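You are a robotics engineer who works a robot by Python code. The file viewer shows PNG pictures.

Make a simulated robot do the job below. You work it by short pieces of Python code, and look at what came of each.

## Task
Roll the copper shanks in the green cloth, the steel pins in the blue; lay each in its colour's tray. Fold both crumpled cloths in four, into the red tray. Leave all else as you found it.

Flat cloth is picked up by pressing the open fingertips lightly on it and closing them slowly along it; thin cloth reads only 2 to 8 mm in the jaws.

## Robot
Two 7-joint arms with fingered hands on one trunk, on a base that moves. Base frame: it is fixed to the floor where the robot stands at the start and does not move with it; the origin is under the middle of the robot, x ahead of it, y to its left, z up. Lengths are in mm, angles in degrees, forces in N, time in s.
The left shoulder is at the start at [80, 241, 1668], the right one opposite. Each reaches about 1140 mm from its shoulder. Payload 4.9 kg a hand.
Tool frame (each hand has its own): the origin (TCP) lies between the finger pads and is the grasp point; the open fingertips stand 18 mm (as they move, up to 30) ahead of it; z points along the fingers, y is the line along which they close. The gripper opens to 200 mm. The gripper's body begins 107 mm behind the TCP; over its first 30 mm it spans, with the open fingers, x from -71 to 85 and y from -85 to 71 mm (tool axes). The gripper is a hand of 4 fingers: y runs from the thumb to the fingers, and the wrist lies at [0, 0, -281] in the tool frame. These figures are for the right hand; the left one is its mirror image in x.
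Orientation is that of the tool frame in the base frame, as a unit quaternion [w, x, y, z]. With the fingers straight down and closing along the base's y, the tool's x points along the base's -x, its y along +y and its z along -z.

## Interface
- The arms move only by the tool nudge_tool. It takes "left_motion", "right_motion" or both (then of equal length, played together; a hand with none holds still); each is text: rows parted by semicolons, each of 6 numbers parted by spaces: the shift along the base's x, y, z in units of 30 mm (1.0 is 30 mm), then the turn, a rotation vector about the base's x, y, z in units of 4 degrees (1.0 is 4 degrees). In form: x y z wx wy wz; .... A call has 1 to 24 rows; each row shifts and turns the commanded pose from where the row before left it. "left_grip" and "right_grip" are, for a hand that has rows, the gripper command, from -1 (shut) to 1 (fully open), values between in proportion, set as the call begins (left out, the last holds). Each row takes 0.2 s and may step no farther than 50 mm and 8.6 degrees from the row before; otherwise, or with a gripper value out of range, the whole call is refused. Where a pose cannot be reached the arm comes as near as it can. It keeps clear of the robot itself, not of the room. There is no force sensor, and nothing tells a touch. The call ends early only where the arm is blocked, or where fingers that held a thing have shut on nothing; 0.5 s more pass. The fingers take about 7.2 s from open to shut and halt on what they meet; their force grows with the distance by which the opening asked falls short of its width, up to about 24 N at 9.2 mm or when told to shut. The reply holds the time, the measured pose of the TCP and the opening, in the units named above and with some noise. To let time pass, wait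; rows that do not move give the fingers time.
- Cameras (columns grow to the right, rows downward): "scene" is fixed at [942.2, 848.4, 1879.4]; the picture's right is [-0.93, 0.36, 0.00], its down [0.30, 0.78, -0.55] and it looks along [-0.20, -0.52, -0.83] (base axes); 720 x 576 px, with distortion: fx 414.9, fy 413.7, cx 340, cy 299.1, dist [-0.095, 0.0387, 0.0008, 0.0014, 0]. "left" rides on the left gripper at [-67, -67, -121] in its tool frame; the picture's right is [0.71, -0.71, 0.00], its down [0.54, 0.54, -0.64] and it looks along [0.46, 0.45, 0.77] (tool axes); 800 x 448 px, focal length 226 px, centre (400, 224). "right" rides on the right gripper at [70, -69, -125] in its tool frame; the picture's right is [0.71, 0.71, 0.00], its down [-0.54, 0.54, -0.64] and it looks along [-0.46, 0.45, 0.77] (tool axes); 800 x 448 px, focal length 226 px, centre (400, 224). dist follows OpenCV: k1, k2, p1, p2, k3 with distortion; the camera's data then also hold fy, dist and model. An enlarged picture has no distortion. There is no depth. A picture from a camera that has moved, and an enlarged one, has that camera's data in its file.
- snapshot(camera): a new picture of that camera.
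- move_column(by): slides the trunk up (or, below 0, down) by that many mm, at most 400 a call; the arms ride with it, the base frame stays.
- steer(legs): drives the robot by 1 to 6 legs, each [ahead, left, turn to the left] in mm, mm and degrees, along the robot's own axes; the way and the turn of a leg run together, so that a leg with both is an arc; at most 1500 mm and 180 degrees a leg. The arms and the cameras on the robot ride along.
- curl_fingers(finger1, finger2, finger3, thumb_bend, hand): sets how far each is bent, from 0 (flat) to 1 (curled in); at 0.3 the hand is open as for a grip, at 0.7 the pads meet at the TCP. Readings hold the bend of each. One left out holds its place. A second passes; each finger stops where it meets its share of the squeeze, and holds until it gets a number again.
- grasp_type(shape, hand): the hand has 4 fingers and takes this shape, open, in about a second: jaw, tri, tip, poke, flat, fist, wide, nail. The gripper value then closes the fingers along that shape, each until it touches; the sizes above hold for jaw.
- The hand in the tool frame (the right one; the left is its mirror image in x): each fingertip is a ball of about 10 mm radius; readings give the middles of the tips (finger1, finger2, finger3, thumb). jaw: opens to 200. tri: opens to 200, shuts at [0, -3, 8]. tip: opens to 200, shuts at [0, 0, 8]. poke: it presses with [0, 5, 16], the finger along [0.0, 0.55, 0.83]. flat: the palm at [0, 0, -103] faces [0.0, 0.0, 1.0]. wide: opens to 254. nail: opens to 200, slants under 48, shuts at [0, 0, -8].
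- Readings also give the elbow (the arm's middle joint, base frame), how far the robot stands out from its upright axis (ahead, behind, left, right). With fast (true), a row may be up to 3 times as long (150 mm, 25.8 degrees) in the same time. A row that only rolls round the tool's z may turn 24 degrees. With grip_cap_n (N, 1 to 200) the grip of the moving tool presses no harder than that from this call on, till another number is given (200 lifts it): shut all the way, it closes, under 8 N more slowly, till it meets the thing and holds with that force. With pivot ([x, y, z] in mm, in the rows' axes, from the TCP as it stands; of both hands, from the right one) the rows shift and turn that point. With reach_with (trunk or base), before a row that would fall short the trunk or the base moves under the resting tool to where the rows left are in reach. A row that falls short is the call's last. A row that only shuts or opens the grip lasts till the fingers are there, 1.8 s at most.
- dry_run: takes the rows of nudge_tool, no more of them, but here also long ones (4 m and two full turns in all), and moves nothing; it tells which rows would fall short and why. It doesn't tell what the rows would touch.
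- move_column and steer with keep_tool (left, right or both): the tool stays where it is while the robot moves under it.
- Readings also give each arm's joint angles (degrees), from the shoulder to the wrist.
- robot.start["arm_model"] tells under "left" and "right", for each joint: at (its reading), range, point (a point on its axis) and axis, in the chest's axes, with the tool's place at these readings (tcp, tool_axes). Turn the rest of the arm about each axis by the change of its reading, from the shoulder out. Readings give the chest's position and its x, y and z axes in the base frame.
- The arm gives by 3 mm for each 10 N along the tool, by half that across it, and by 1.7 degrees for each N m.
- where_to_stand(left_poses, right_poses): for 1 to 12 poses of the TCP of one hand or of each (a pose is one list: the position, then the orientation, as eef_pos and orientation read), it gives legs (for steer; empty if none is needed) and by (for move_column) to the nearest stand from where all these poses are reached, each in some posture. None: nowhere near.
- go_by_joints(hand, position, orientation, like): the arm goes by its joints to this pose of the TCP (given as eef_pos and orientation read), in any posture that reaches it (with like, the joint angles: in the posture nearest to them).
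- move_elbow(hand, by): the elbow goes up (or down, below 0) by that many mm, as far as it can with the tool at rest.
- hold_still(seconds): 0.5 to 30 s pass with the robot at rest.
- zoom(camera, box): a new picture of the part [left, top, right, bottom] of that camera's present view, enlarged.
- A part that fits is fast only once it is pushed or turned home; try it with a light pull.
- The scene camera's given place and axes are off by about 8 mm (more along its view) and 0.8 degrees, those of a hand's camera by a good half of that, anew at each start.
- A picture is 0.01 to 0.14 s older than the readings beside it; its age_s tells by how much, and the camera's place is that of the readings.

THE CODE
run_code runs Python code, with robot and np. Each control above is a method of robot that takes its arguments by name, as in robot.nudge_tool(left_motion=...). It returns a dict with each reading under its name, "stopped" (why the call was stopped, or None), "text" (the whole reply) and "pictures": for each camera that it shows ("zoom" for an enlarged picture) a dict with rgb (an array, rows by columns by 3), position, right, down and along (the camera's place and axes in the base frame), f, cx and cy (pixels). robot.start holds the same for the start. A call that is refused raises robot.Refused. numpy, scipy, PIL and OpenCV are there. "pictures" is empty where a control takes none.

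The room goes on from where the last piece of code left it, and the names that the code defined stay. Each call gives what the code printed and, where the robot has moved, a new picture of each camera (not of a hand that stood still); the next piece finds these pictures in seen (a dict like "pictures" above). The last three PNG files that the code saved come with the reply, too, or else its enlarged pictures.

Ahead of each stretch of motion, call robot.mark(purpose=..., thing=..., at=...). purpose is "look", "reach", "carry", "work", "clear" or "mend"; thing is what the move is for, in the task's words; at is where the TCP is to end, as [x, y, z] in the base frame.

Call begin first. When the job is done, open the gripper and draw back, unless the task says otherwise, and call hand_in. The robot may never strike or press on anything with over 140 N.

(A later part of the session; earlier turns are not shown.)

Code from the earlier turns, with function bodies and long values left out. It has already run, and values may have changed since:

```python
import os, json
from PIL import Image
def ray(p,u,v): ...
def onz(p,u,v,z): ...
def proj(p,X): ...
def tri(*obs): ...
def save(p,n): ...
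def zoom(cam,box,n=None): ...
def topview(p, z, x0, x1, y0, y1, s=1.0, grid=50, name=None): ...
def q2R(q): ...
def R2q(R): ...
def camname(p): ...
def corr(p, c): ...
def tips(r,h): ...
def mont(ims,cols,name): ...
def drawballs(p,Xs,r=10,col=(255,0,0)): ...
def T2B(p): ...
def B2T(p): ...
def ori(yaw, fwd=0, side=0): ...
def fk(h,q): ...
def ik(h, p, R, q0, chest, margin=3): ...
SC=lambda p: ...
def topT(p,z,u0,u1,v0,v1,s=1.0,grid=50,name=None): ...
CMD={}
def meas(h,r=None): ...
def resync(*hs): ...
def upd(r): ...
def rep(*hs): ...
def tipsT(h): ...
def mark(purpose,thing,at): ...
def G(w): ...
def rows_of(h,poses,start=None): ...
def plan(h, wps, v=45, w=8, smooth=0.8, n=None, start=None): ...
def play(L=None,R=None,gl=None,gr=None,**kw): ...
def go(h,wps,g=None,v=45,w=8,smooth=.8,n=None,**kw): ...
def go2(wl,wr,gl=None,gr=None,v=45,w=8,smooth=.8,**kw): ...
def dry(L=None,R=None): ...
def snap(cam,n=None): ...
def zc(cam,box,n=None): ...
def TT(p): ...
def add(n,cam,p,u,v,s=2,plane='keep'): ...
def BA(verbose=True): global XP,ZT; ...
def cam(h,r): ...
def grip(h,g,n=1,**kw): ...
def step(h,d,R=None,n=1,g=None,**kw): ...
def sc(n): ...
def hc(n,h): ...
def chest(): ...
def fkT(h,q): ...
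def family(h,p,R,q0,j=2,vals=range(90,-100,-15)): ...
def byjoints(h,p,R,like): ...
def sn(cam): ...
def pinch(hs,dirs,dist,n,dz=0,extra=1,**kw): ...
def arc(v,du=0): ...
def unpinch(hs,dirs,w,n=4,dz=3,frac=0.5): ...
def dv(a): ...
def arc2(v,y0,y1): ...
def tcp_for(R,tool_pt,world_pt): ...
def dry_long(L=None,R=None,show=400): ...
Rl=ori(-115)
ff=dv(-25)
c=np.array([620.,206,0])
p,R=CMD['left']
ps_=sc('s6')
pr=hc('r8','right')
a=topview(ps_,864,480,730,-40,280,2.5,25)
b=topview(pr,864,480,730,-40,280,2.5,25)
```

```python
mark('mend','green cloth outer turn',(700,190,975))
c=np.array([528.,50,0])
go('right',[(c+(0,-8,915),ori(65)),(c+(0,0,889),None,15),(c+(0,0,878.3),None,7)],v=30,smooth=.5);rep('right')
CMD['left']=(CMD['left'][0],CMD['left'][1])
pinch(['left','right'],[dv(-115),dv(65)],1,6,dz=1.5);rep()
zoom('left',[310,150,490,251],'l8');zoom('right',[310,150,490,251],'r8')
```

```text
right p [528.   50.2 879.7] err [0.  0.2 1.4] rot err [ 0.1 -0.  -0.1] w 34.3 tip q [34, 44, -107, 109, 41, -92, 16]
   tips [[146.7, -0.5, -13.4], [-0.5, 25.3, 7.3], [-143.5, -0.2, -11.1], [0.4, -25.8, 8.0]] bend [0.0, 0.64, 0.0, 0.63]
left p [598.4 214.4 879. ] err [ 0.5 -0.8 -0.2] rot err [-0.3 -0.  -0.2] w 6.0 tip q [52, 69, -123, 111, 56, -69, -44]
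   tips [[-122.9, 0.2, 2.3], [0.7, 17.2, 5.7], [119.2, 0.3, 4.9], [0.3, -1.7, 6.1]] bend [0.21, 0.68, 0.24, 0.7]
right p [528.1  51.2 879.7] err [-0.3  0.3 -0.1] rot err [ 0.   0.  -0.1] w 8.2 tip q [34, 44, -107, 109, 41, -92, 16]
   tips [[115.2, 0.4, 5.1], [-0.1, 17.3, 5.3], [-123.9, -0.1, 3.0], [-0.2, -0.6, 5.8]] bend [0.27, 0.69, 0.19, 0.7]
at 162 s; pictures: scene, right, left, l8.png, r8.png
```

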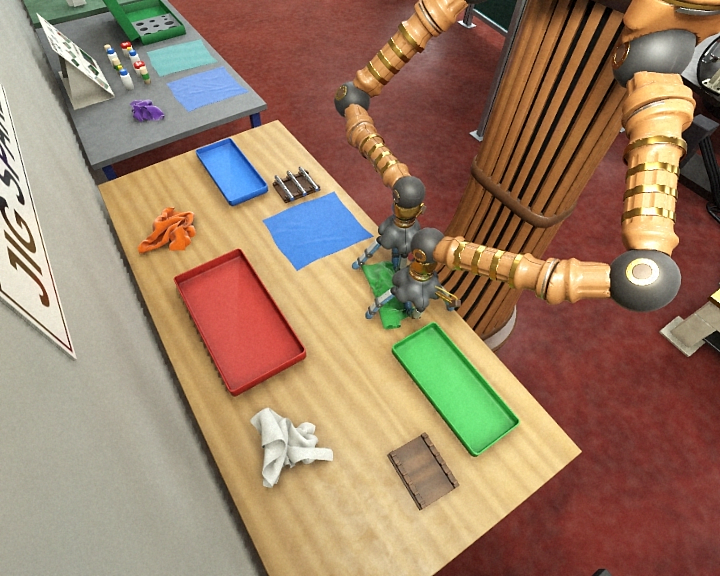

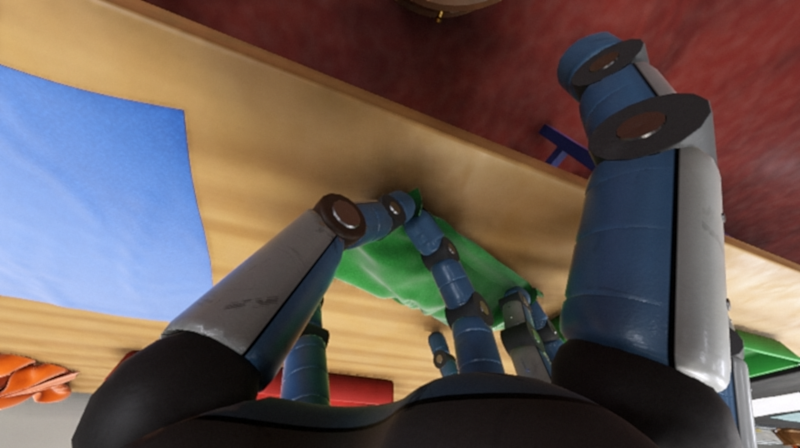

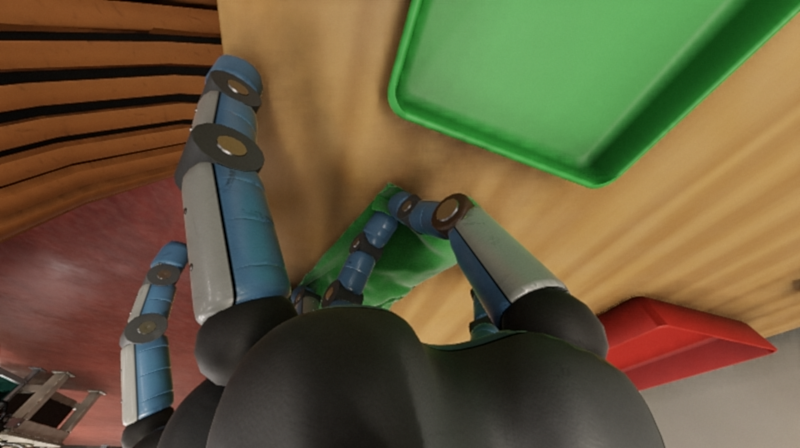

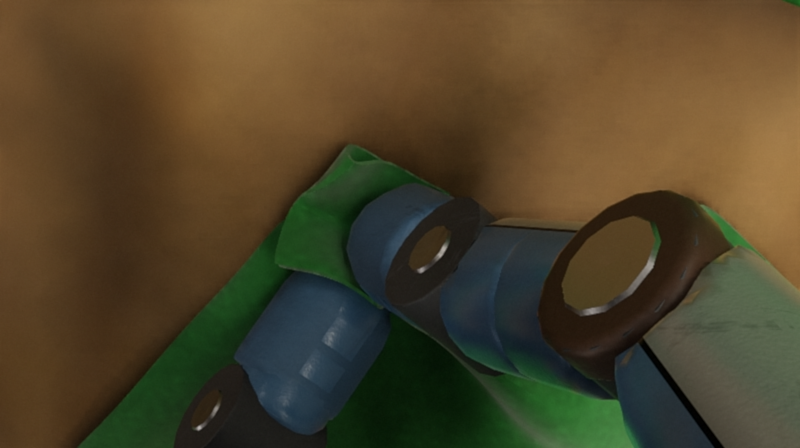

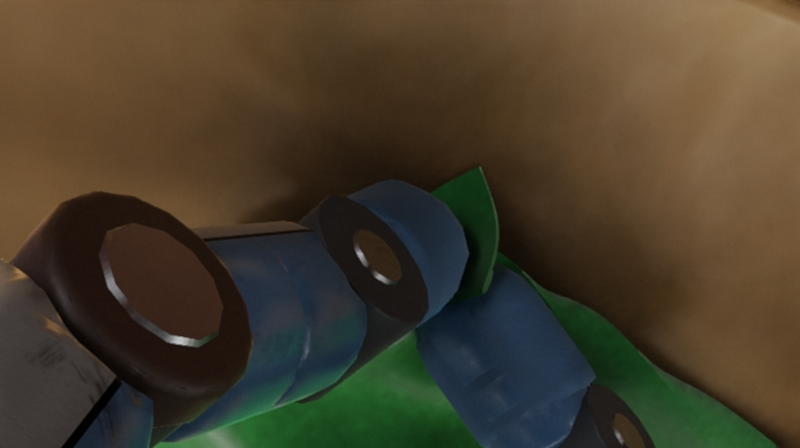

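```python
go2([((604,212,905),None),((632,202,945),ori(-113)),((690,187,968),ori(-110))],[((534,49,905),None),((565,39,945),ori(67)),((630,20,968),ori(70))],v=18,smooth=.6);rep()
zoom('left',[220,120,520,330],'l8');zoom('right',[300,120,600,330],'r8');zoom('scene',[330,220,470,340],'s6')
```

```text
left p [689.8 186.  967.9] err [-0.2 -1.  -0.1] rot err [-0.4 -0.  -0.3] w 6.0 tip q [44, 74, -110, 105, 68, -75, -44]
   tips [[-116.6, -0.1, 5.6], [0.0, 17.0, 5.8], [115.4, -0.2, 6.3], [0.3, -1.7, 6.1]] bend [0.26, 0.68, 0.26, 0.7]
right p [629.4  20.5 967.7] err [-0.6  0.5 -0.3] rot err [-0.3 -0.  -0.2] w 8.2 tip q [32, 53, -95, 106, 52, -96, 5]
   tips [[115.2, 0.4, 5.1], [-0.1, 17.3, 5.3], [-123.9, -0.1, 3.0], [-0.2, -0.6, 5.8]] bend [0.27, 0.69, 0.19, 0.7]
at 169 s; pictures: scene, right, left, l8.png, r8.png, s6.png
```

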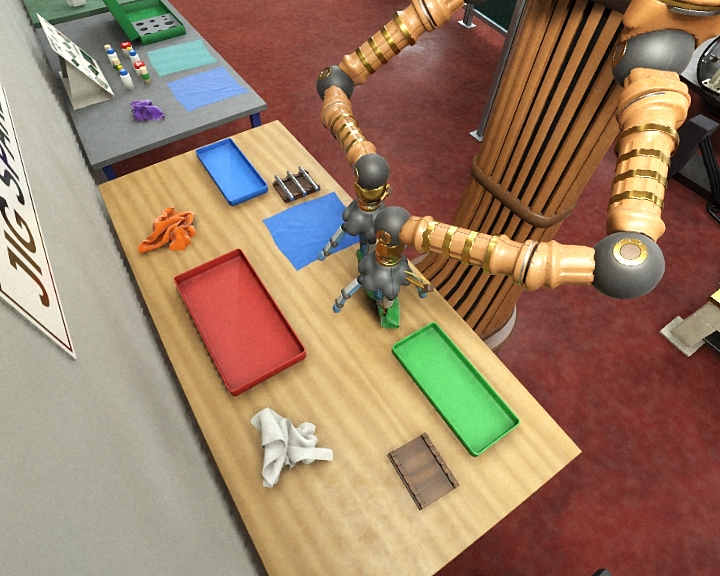

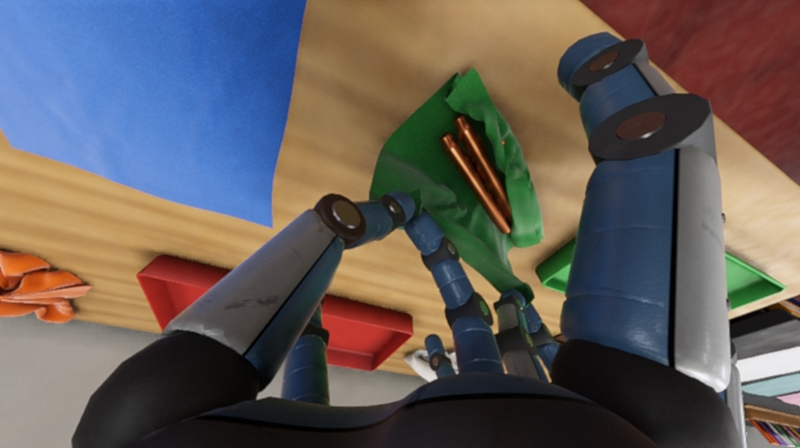

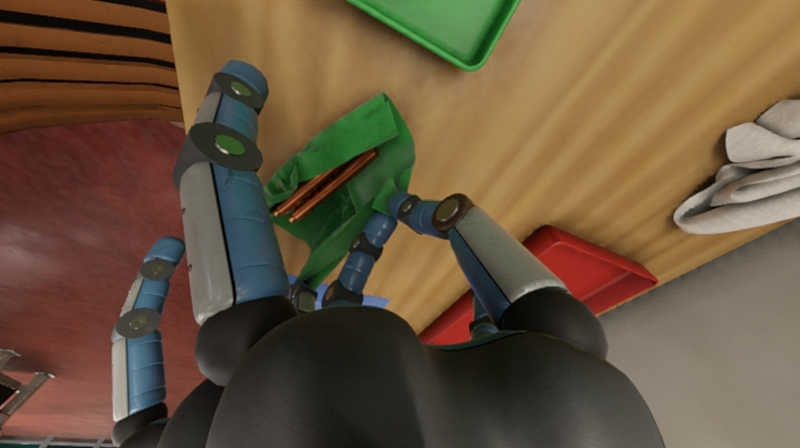

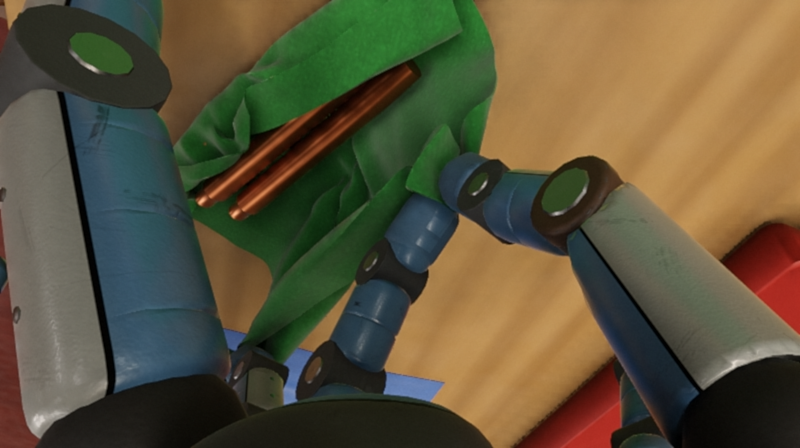

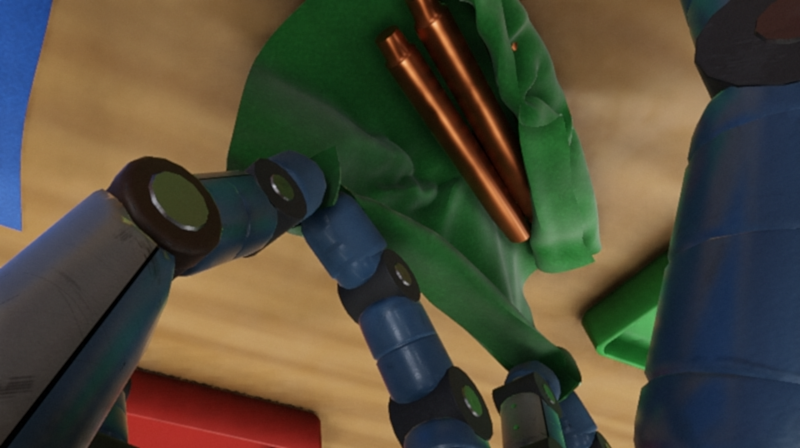

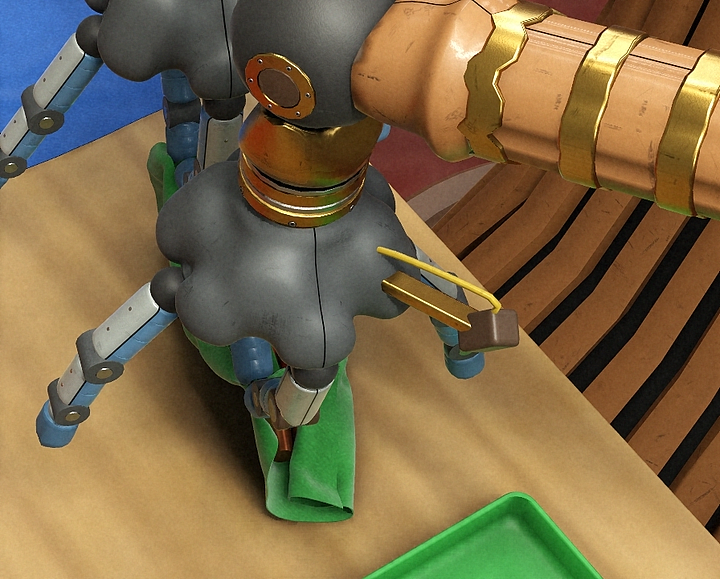

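```python
pf=sc('f');pl=sn('left');pr=sn('right')
print('nl',tri((pf,566,386),(pl,545,227),(pr,412,318)))
print('fl',tri((pf,320,528),(pl,657,283)))
print('nr',tri((pf,345,50),(pr,161,256)))
print('fr',tri((pf,123,150),(pr,137,273)))
zoom('left',[500,200,680,310],'l9');zoom('right',[440,60,560,200],'r9')
a=topview(pr,869,480,730,-40,280,2.5,25);b=topview(pl,869,480,730,-40,280,2.5,25)
mont([a,b],2,'t')
```

```text
nl (array([908. , 172.4, 875.4]), [9.3, 7.9, 1.7])
fl (array([1123.1,  178.8,  897.9]), [0.1, 0.1])
nr (array([ 915.5, -238.3,  876.9]), [11.1, 11.1])
fr (array([1132.5, -350.3,  784.4]), [13.6, 13.6])
at 174 s; pictures: l9.png, r9.png, t.png
```

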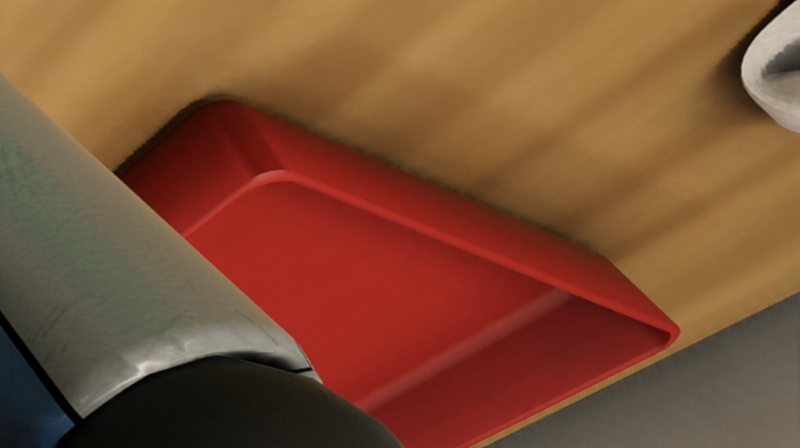

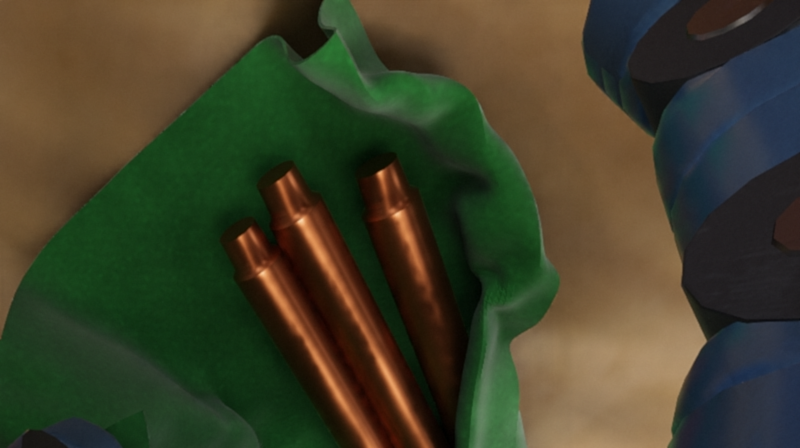

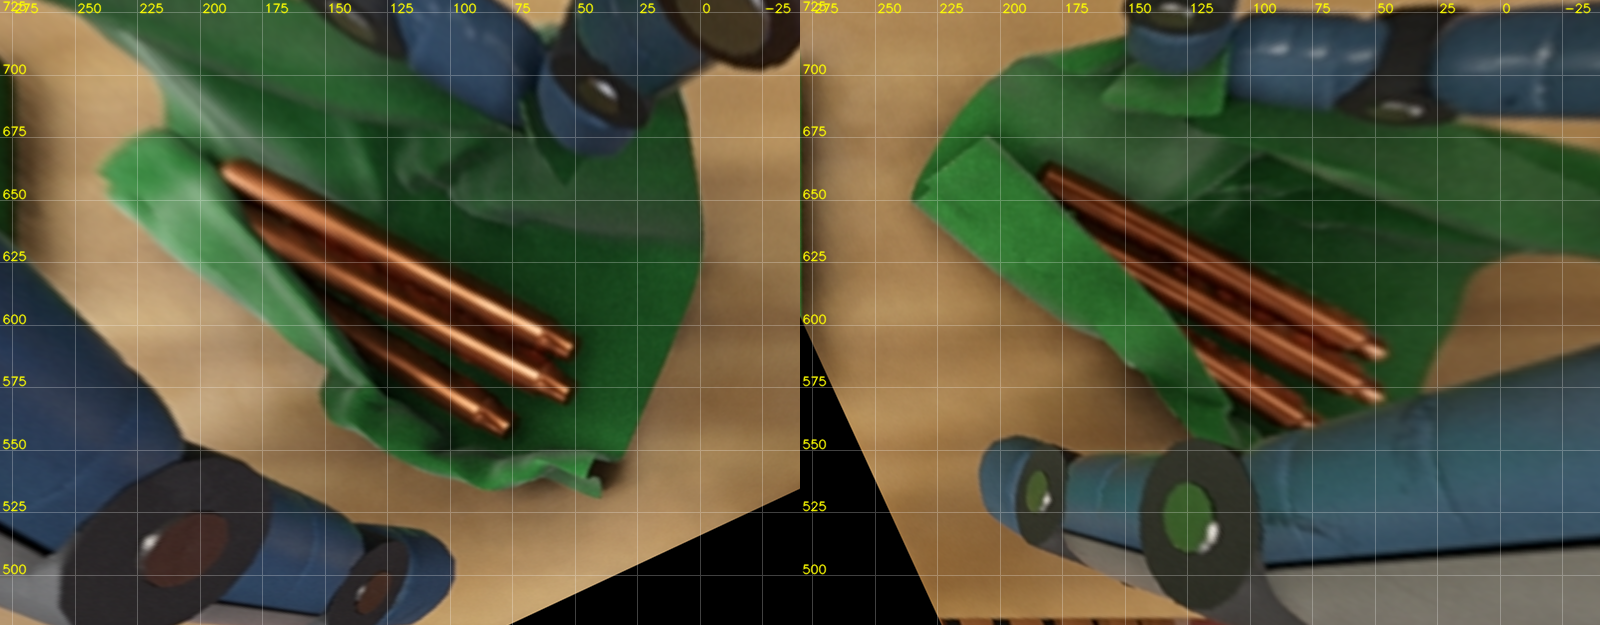

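```python
print([onz(pf,*uv,899).round(1) for uv in [(566,386),(320,528),(345,50),(123,150)]])
go2([((680,188,994),ori(-113))],[((607,24,1012),ori(67))],v=7,smooth=.6);rep()
zoom('left',[240,60,480,290],'l8');zoom('right',[350,50,600,300],'r8')
pr=hc('r8','right');pl=hc('l8','left')
a=topview(pr,866,460,730,-40,280,2.5,25);b=topview(pl,866,460,730,-40,280,2.5,25)
mont([a,b],2,'t')
```

```text
[array([912.8, 173.3, 899. ]), array([1123. ,  179.4,  899. ]), array([ 917.8, -233.4,  899. ]), array([1129.6, -230.2,  899. ])]
left p [679.9 187.8 993.7] err [-0.1 -0.2 -0.3] rot err [-0.3  0.2 -0.3] w 6.0 tip q [45, 76, -109, 108, 70, -77, -46]
   tips [[-116.6, -0.1, 5.6], [1.2, 16.9, 6.4], [115.4, -0.2, 6.3], [0.3, -1.7, 6.1]] bend [0.26, 0.68, 0.26, 0.7]
right p [ 607.4   24.1 1011.3] err [ 0.4  0.1 -0.7] rot err [-0.1 -0.2  0.3] w 8.2 tip q [32, 54, -93, 113, 54, -101, 11]
   tips [[115.2, 0.4, 5.1], [-0.1, 17.3, 5.3], [-123.9, -0.1, 3.0], [-0.2, -0.6, 5.8]] bend [0.27, 0.69, 0.19, 0.7]
at 181 s; pictures: scene, right, left, l8.png, r8.png, t.png
```

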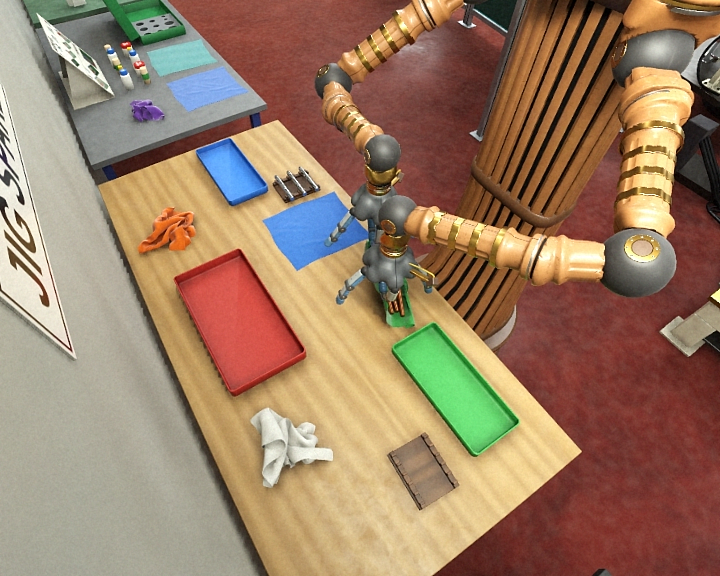

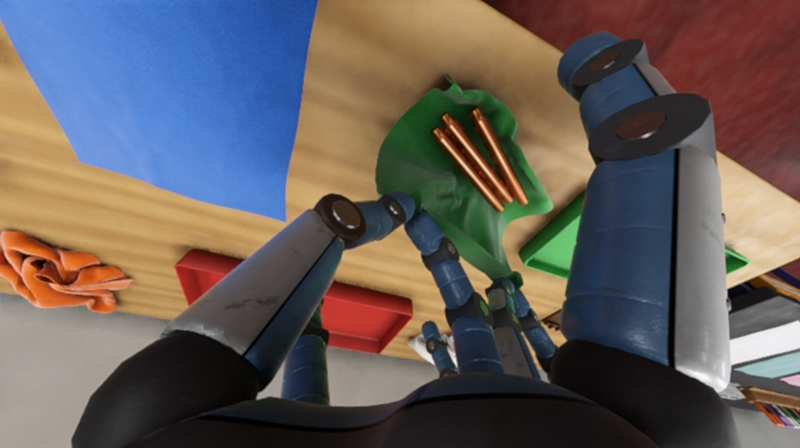

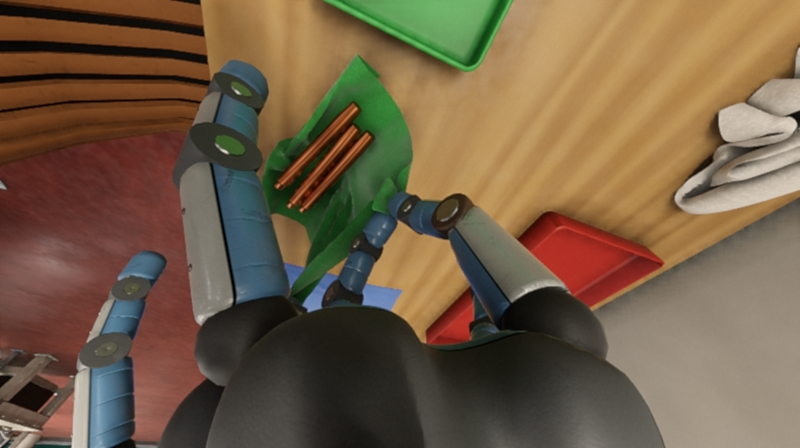

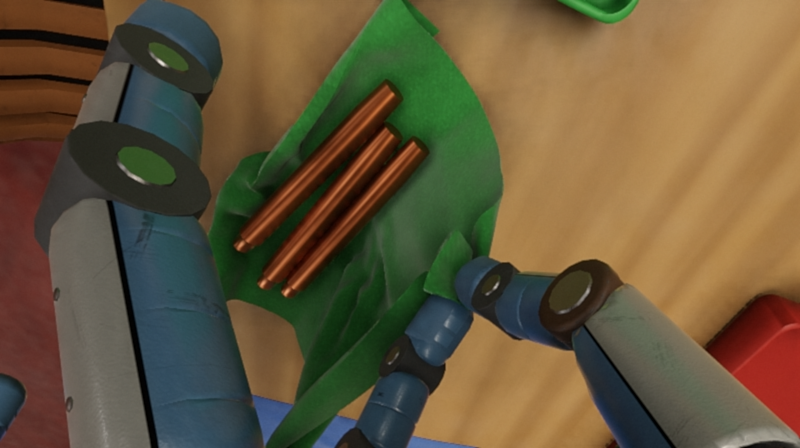

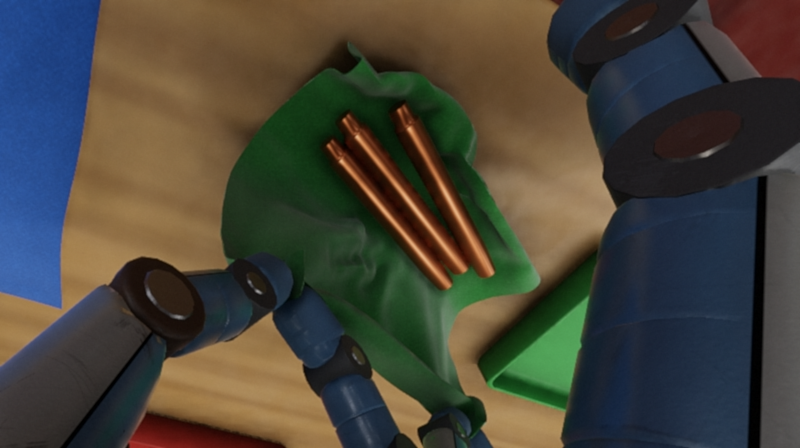

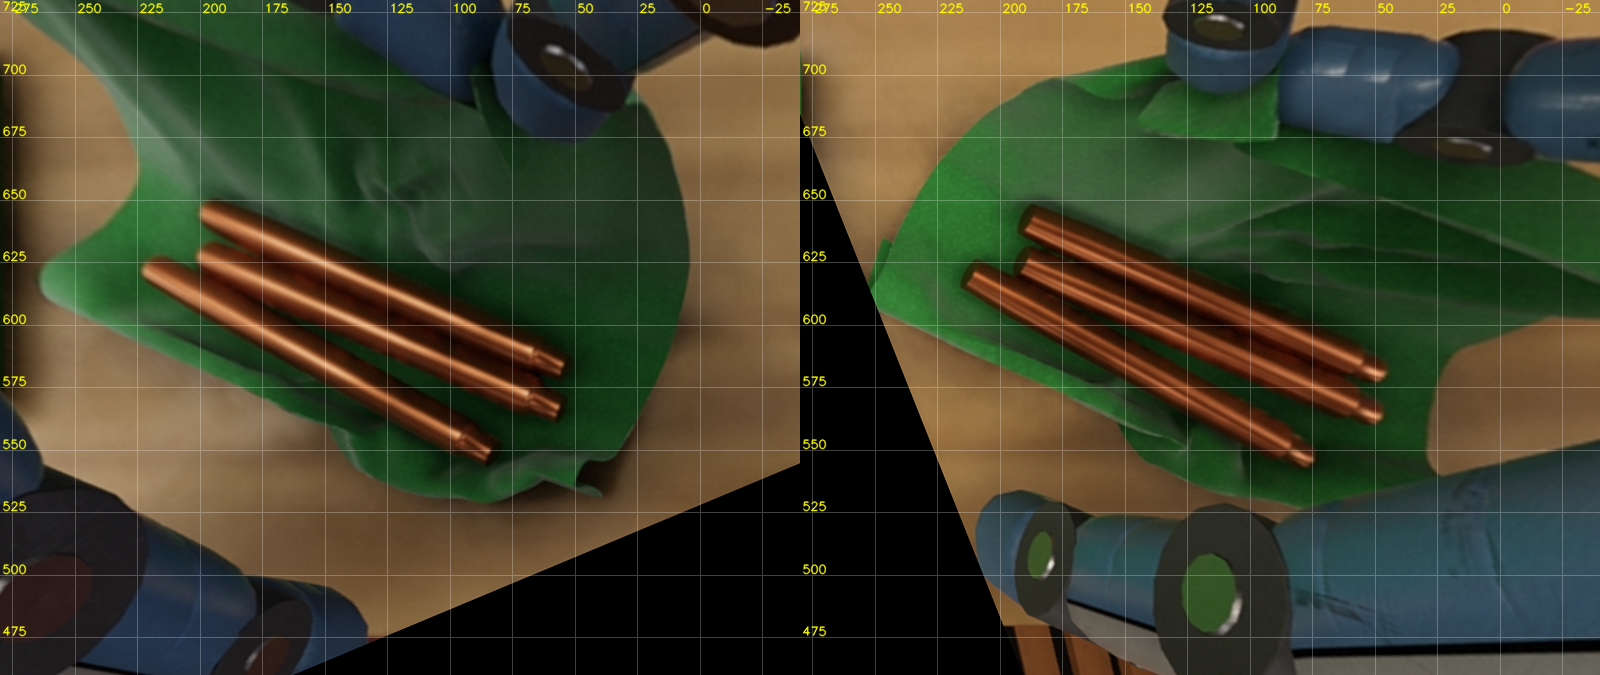

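```python
mark('mend','green cloth',(752,208,892))
wl=[((705,181,970),ori(-110)),((738,178,930),ori(-107)),((752,182,894),ori(-103)),((756,208,892),ori(-92),8)]
wr=[((650,12,985),ori(70)),((695,6,940),ori(73)),((722,10,894),ori(77)),((770,33,892),ori(88),8)]
# same timing for both hands
PL=plan('left',wl[:3],v=16,smooth=.6,n=11);PR=plan('right',wr[:3],v=16,smooth=.6,n=11)
PL+=plan('left',wl[3:],smooth=.6,n=8,start=PL[-1]);PR+=plan('right',wr[3:],smooth=.6,n=8,start=PR[-1])
play(PL,PR);rep()
zoom('scene',[300,220,460,348],'s6')
pr=sn('right');pl=sn('left')
a=topview(pr,866,480,800,-40,280,2.5,25);b=topview(pl,866,480,800,-40,280,2.5,25)
mont([a,b],2,'t')
```

```text
left p [756.2 207.  891.8] err [ 0.2 -1.  -0.2] rot err [ 0.   0.3 -0.3] w 6.0 tip q [40, 67, -109, 87, 67, -71, -38]
   tips [[-116.6, -0.1, 5.6], [-0.2, 17.0, 6.6], [115.4, -0.2, 6.3], [0.3, -1.7, 6.1]] bend [0.26, 0.68, 0.26, 0.7]
right p [769.7  33.3 891.2] err [-0.3  0.3 -0.8] rot err [-0.1 -0.5 -0.1] w 8.2 tip q [19, 57, -91, 75, 57, -81, -28]
   tips [[115.2, 0.4, 5.1], [-0.1, 17.3, 5.3], [-123.9, -0.1, 3.0], [-0.2, -0.6, 5.8]] bend [0.27, 0.69, 0.19, 0.7]
at 185 s; pictures: scene, right, left, s6.png, t.png
```

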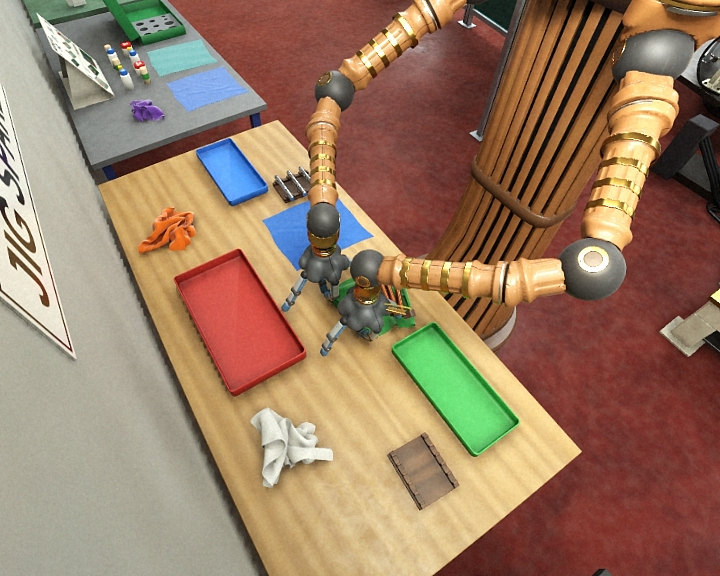

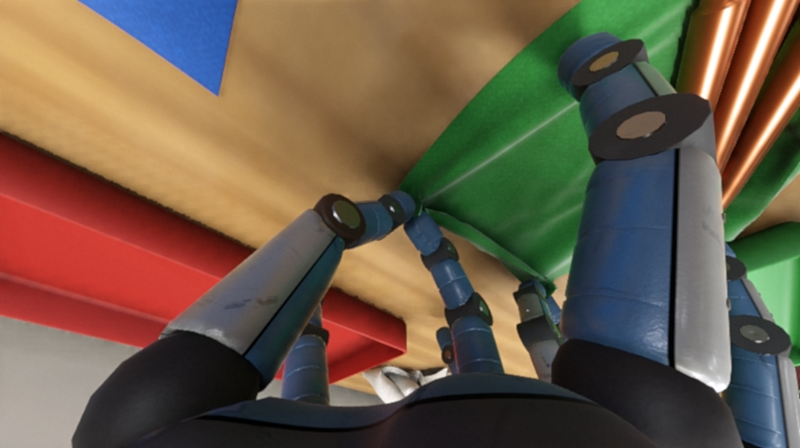

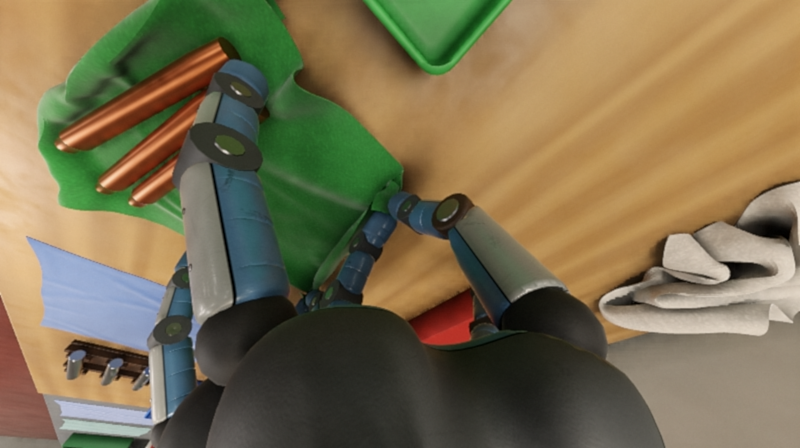

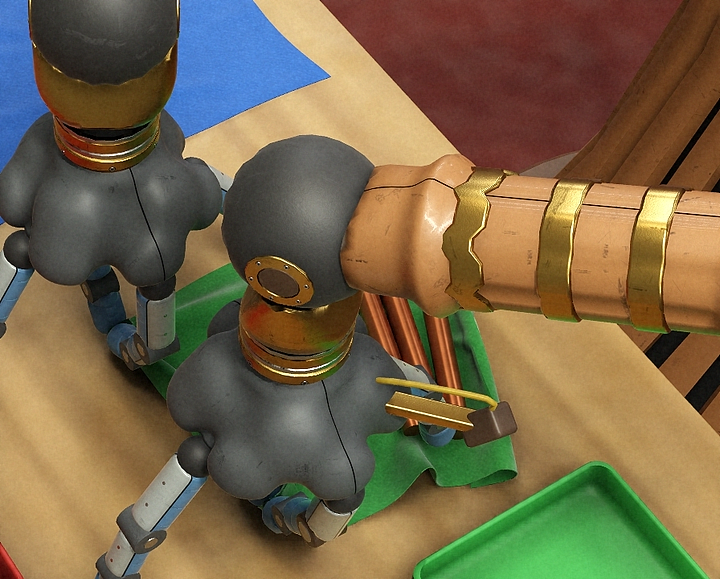

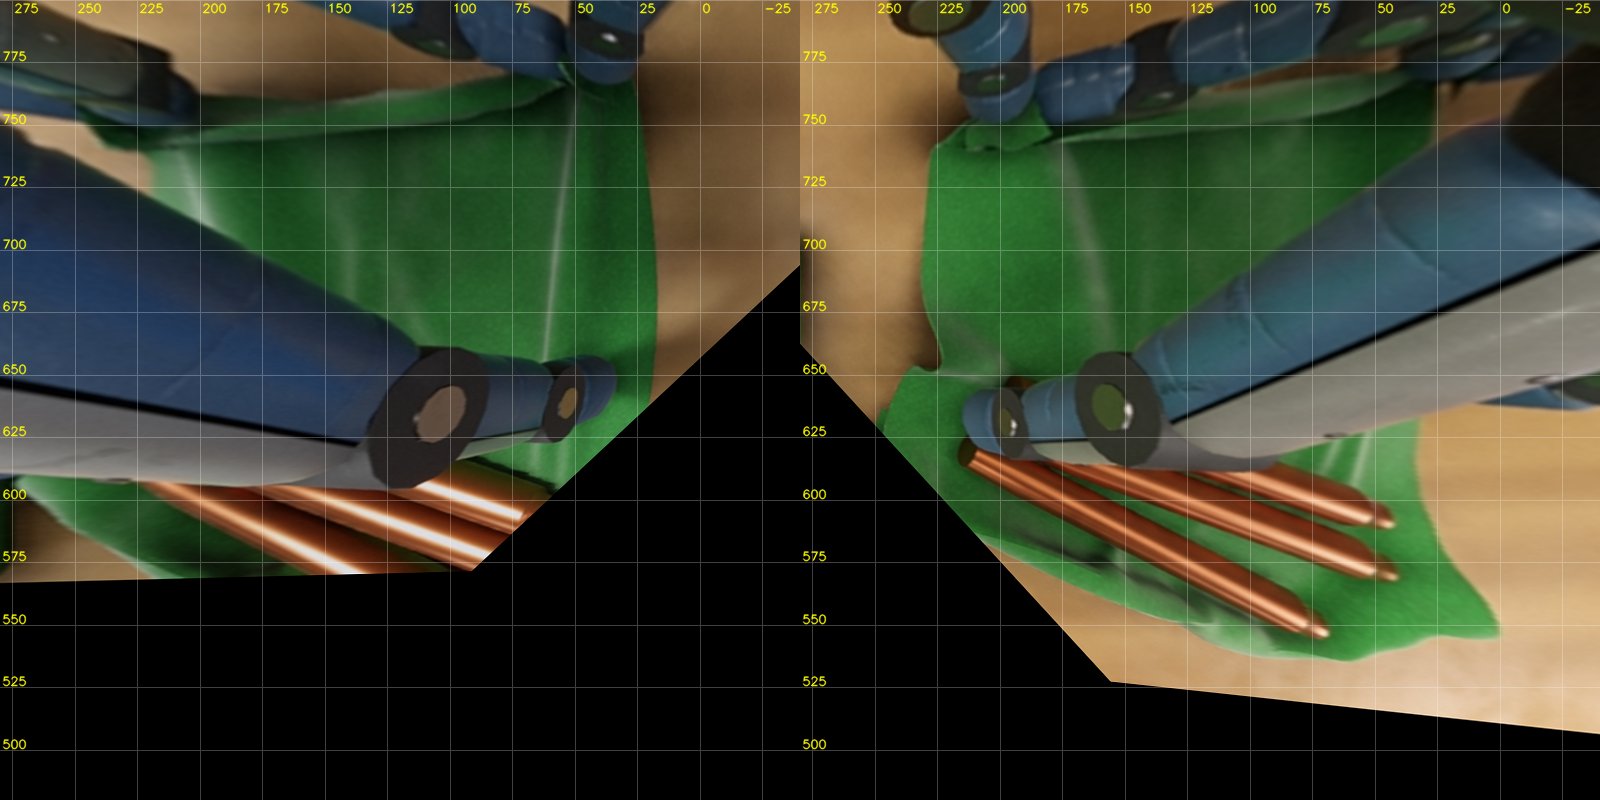

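```python
go2([((783,214,895),ori(-88))],[((765,36,908),ori(85))],v=9,smooth=.5)
mark('mend','green cloth near corners',(600,230,930))
p,R=CMD['left'];q,Q=CMD['right']
play([(p+np.array([0,3,1.])*k,R) for k in (1,2,3)],[(q+np.array([0,-3,1.])*k,Q) for k in (1,2,3)],G(22),G(22))
go2([((780,226,925),None,18),((620,250,950),ori(-105))],[((762,24,935),None,18),((560,-10,950),ori(75))],gl=G(33),gr=G(33),v=35);rep()
zoom('scene',[300,220,460,348],'s6')
pr=sn('right');pl=sn('left')
a=topview(pr,864,480,820,-40,280,2.5,25);b=topview(pl,864,480,820,-40,280,2.5,25)
mont([a,b],2,'t')
```

```text
left p [620.3 249.4 949.8] err [ 0.3 -0.6 -0.2] rot err [ 0.  -0.4  0. ] w 31.0 tip q [56, 74, -117, 115, 62, -74, -38]
   tips [[-146.3, -0.1, -12.9], [-0.7, 26.4, 8.0], [146.2, 0.0, -12.8], [0.7, -26.1, 9.2]] bend [0.0, 0.63, 0.0, 0.64]
right p [559.3 -10.1 950. ] err [-0.7 -0.1  0. ] rot err [-0.1 -0.2  0. ] w 32.0 tip q [41, 51, -105, 117, 48, -96, 4]
   tips [[145.6, 0.3, -13.7], [-0.3, 26.5, 8.3], [-145.2, 0.1, -12.4], [0.7, -26.3, 9.1]] bend [0.0, 0.63, 0.0, 0.63]
at 194 s; pictures: scene, right, left, s6.png, t.png
```

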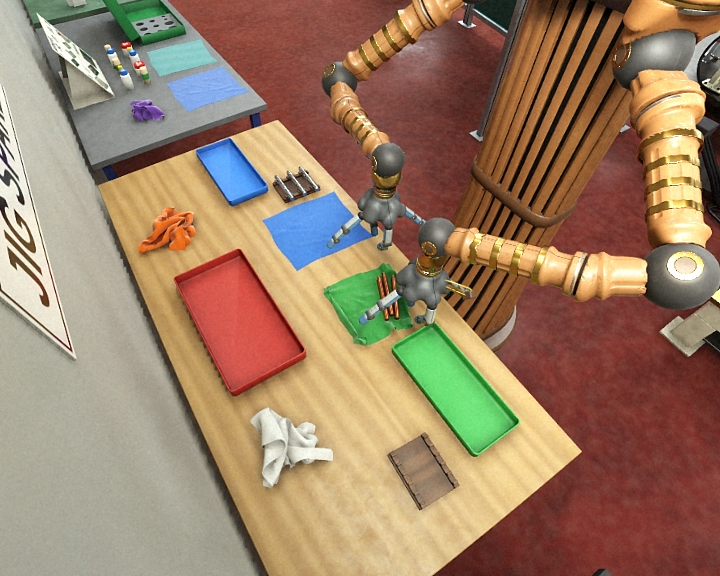

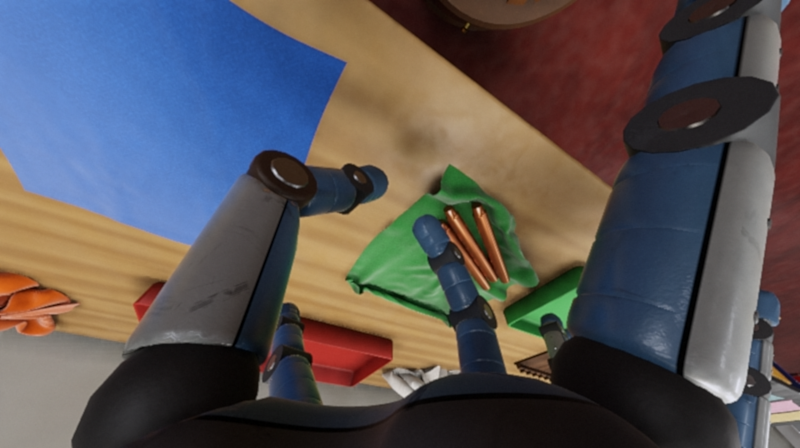

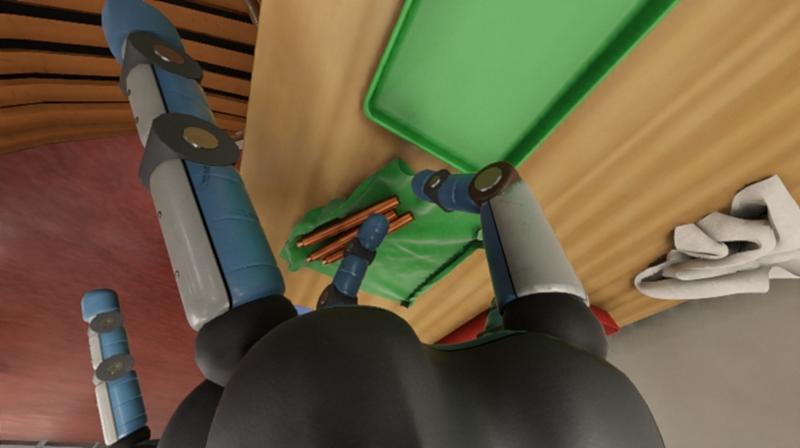

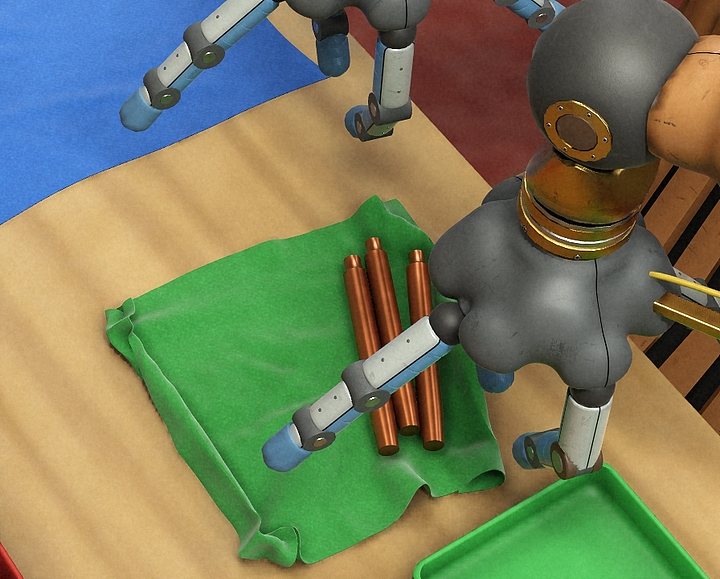

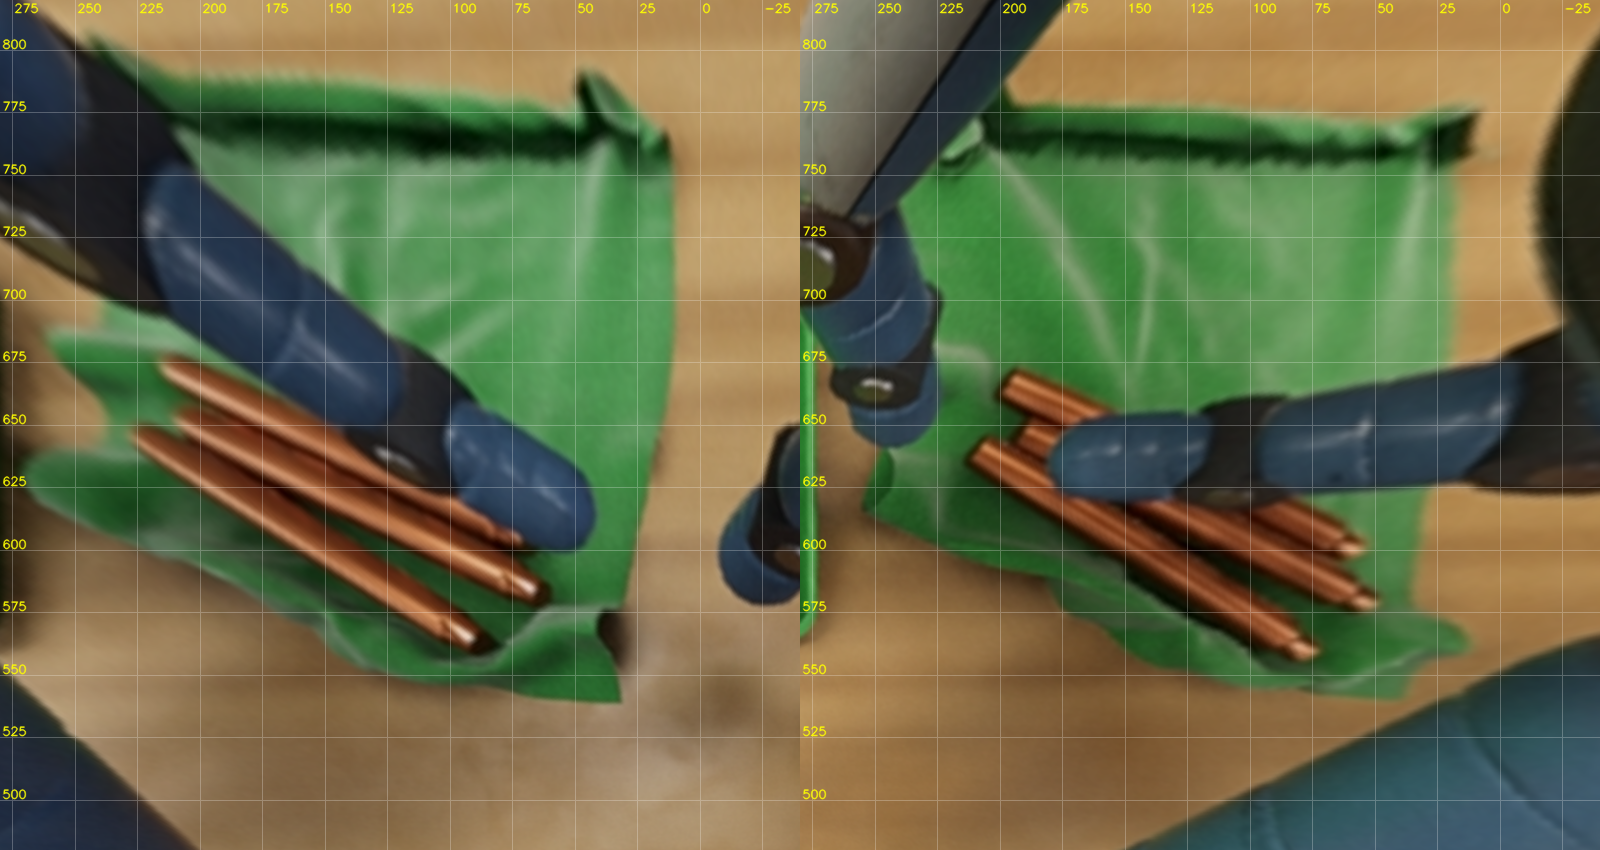

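```python
a=zoom('scene',[340,318,385,354],'s7');b=zoom('scene',[385,305,425,337],'s8');c=zoom('scene',[365,250,410,286],'s9');d=zoom('scene',[318,275,358,307],'s10')
mont([a['rgb'],b['rgb'],c['rgb'],d['rgb']],2,'m1')
a=zoom('left',[350,140,450,215],'l8');b=zoom('right',[425,155,555,300],'r8');c=zoom('left',[270,180,380,285],'l9');d=zoom('left',[390,200,500,315],'l10')
mont([a['rgb'],b['rgb'],c['rgb'],d['rgb']],2,'m2')
os.remove('l8.png') if False else None
Image.open('m1.png').save('m1.png')
```

```text
at 194 s; pictures: l10.png, m2.png, m1.png
```

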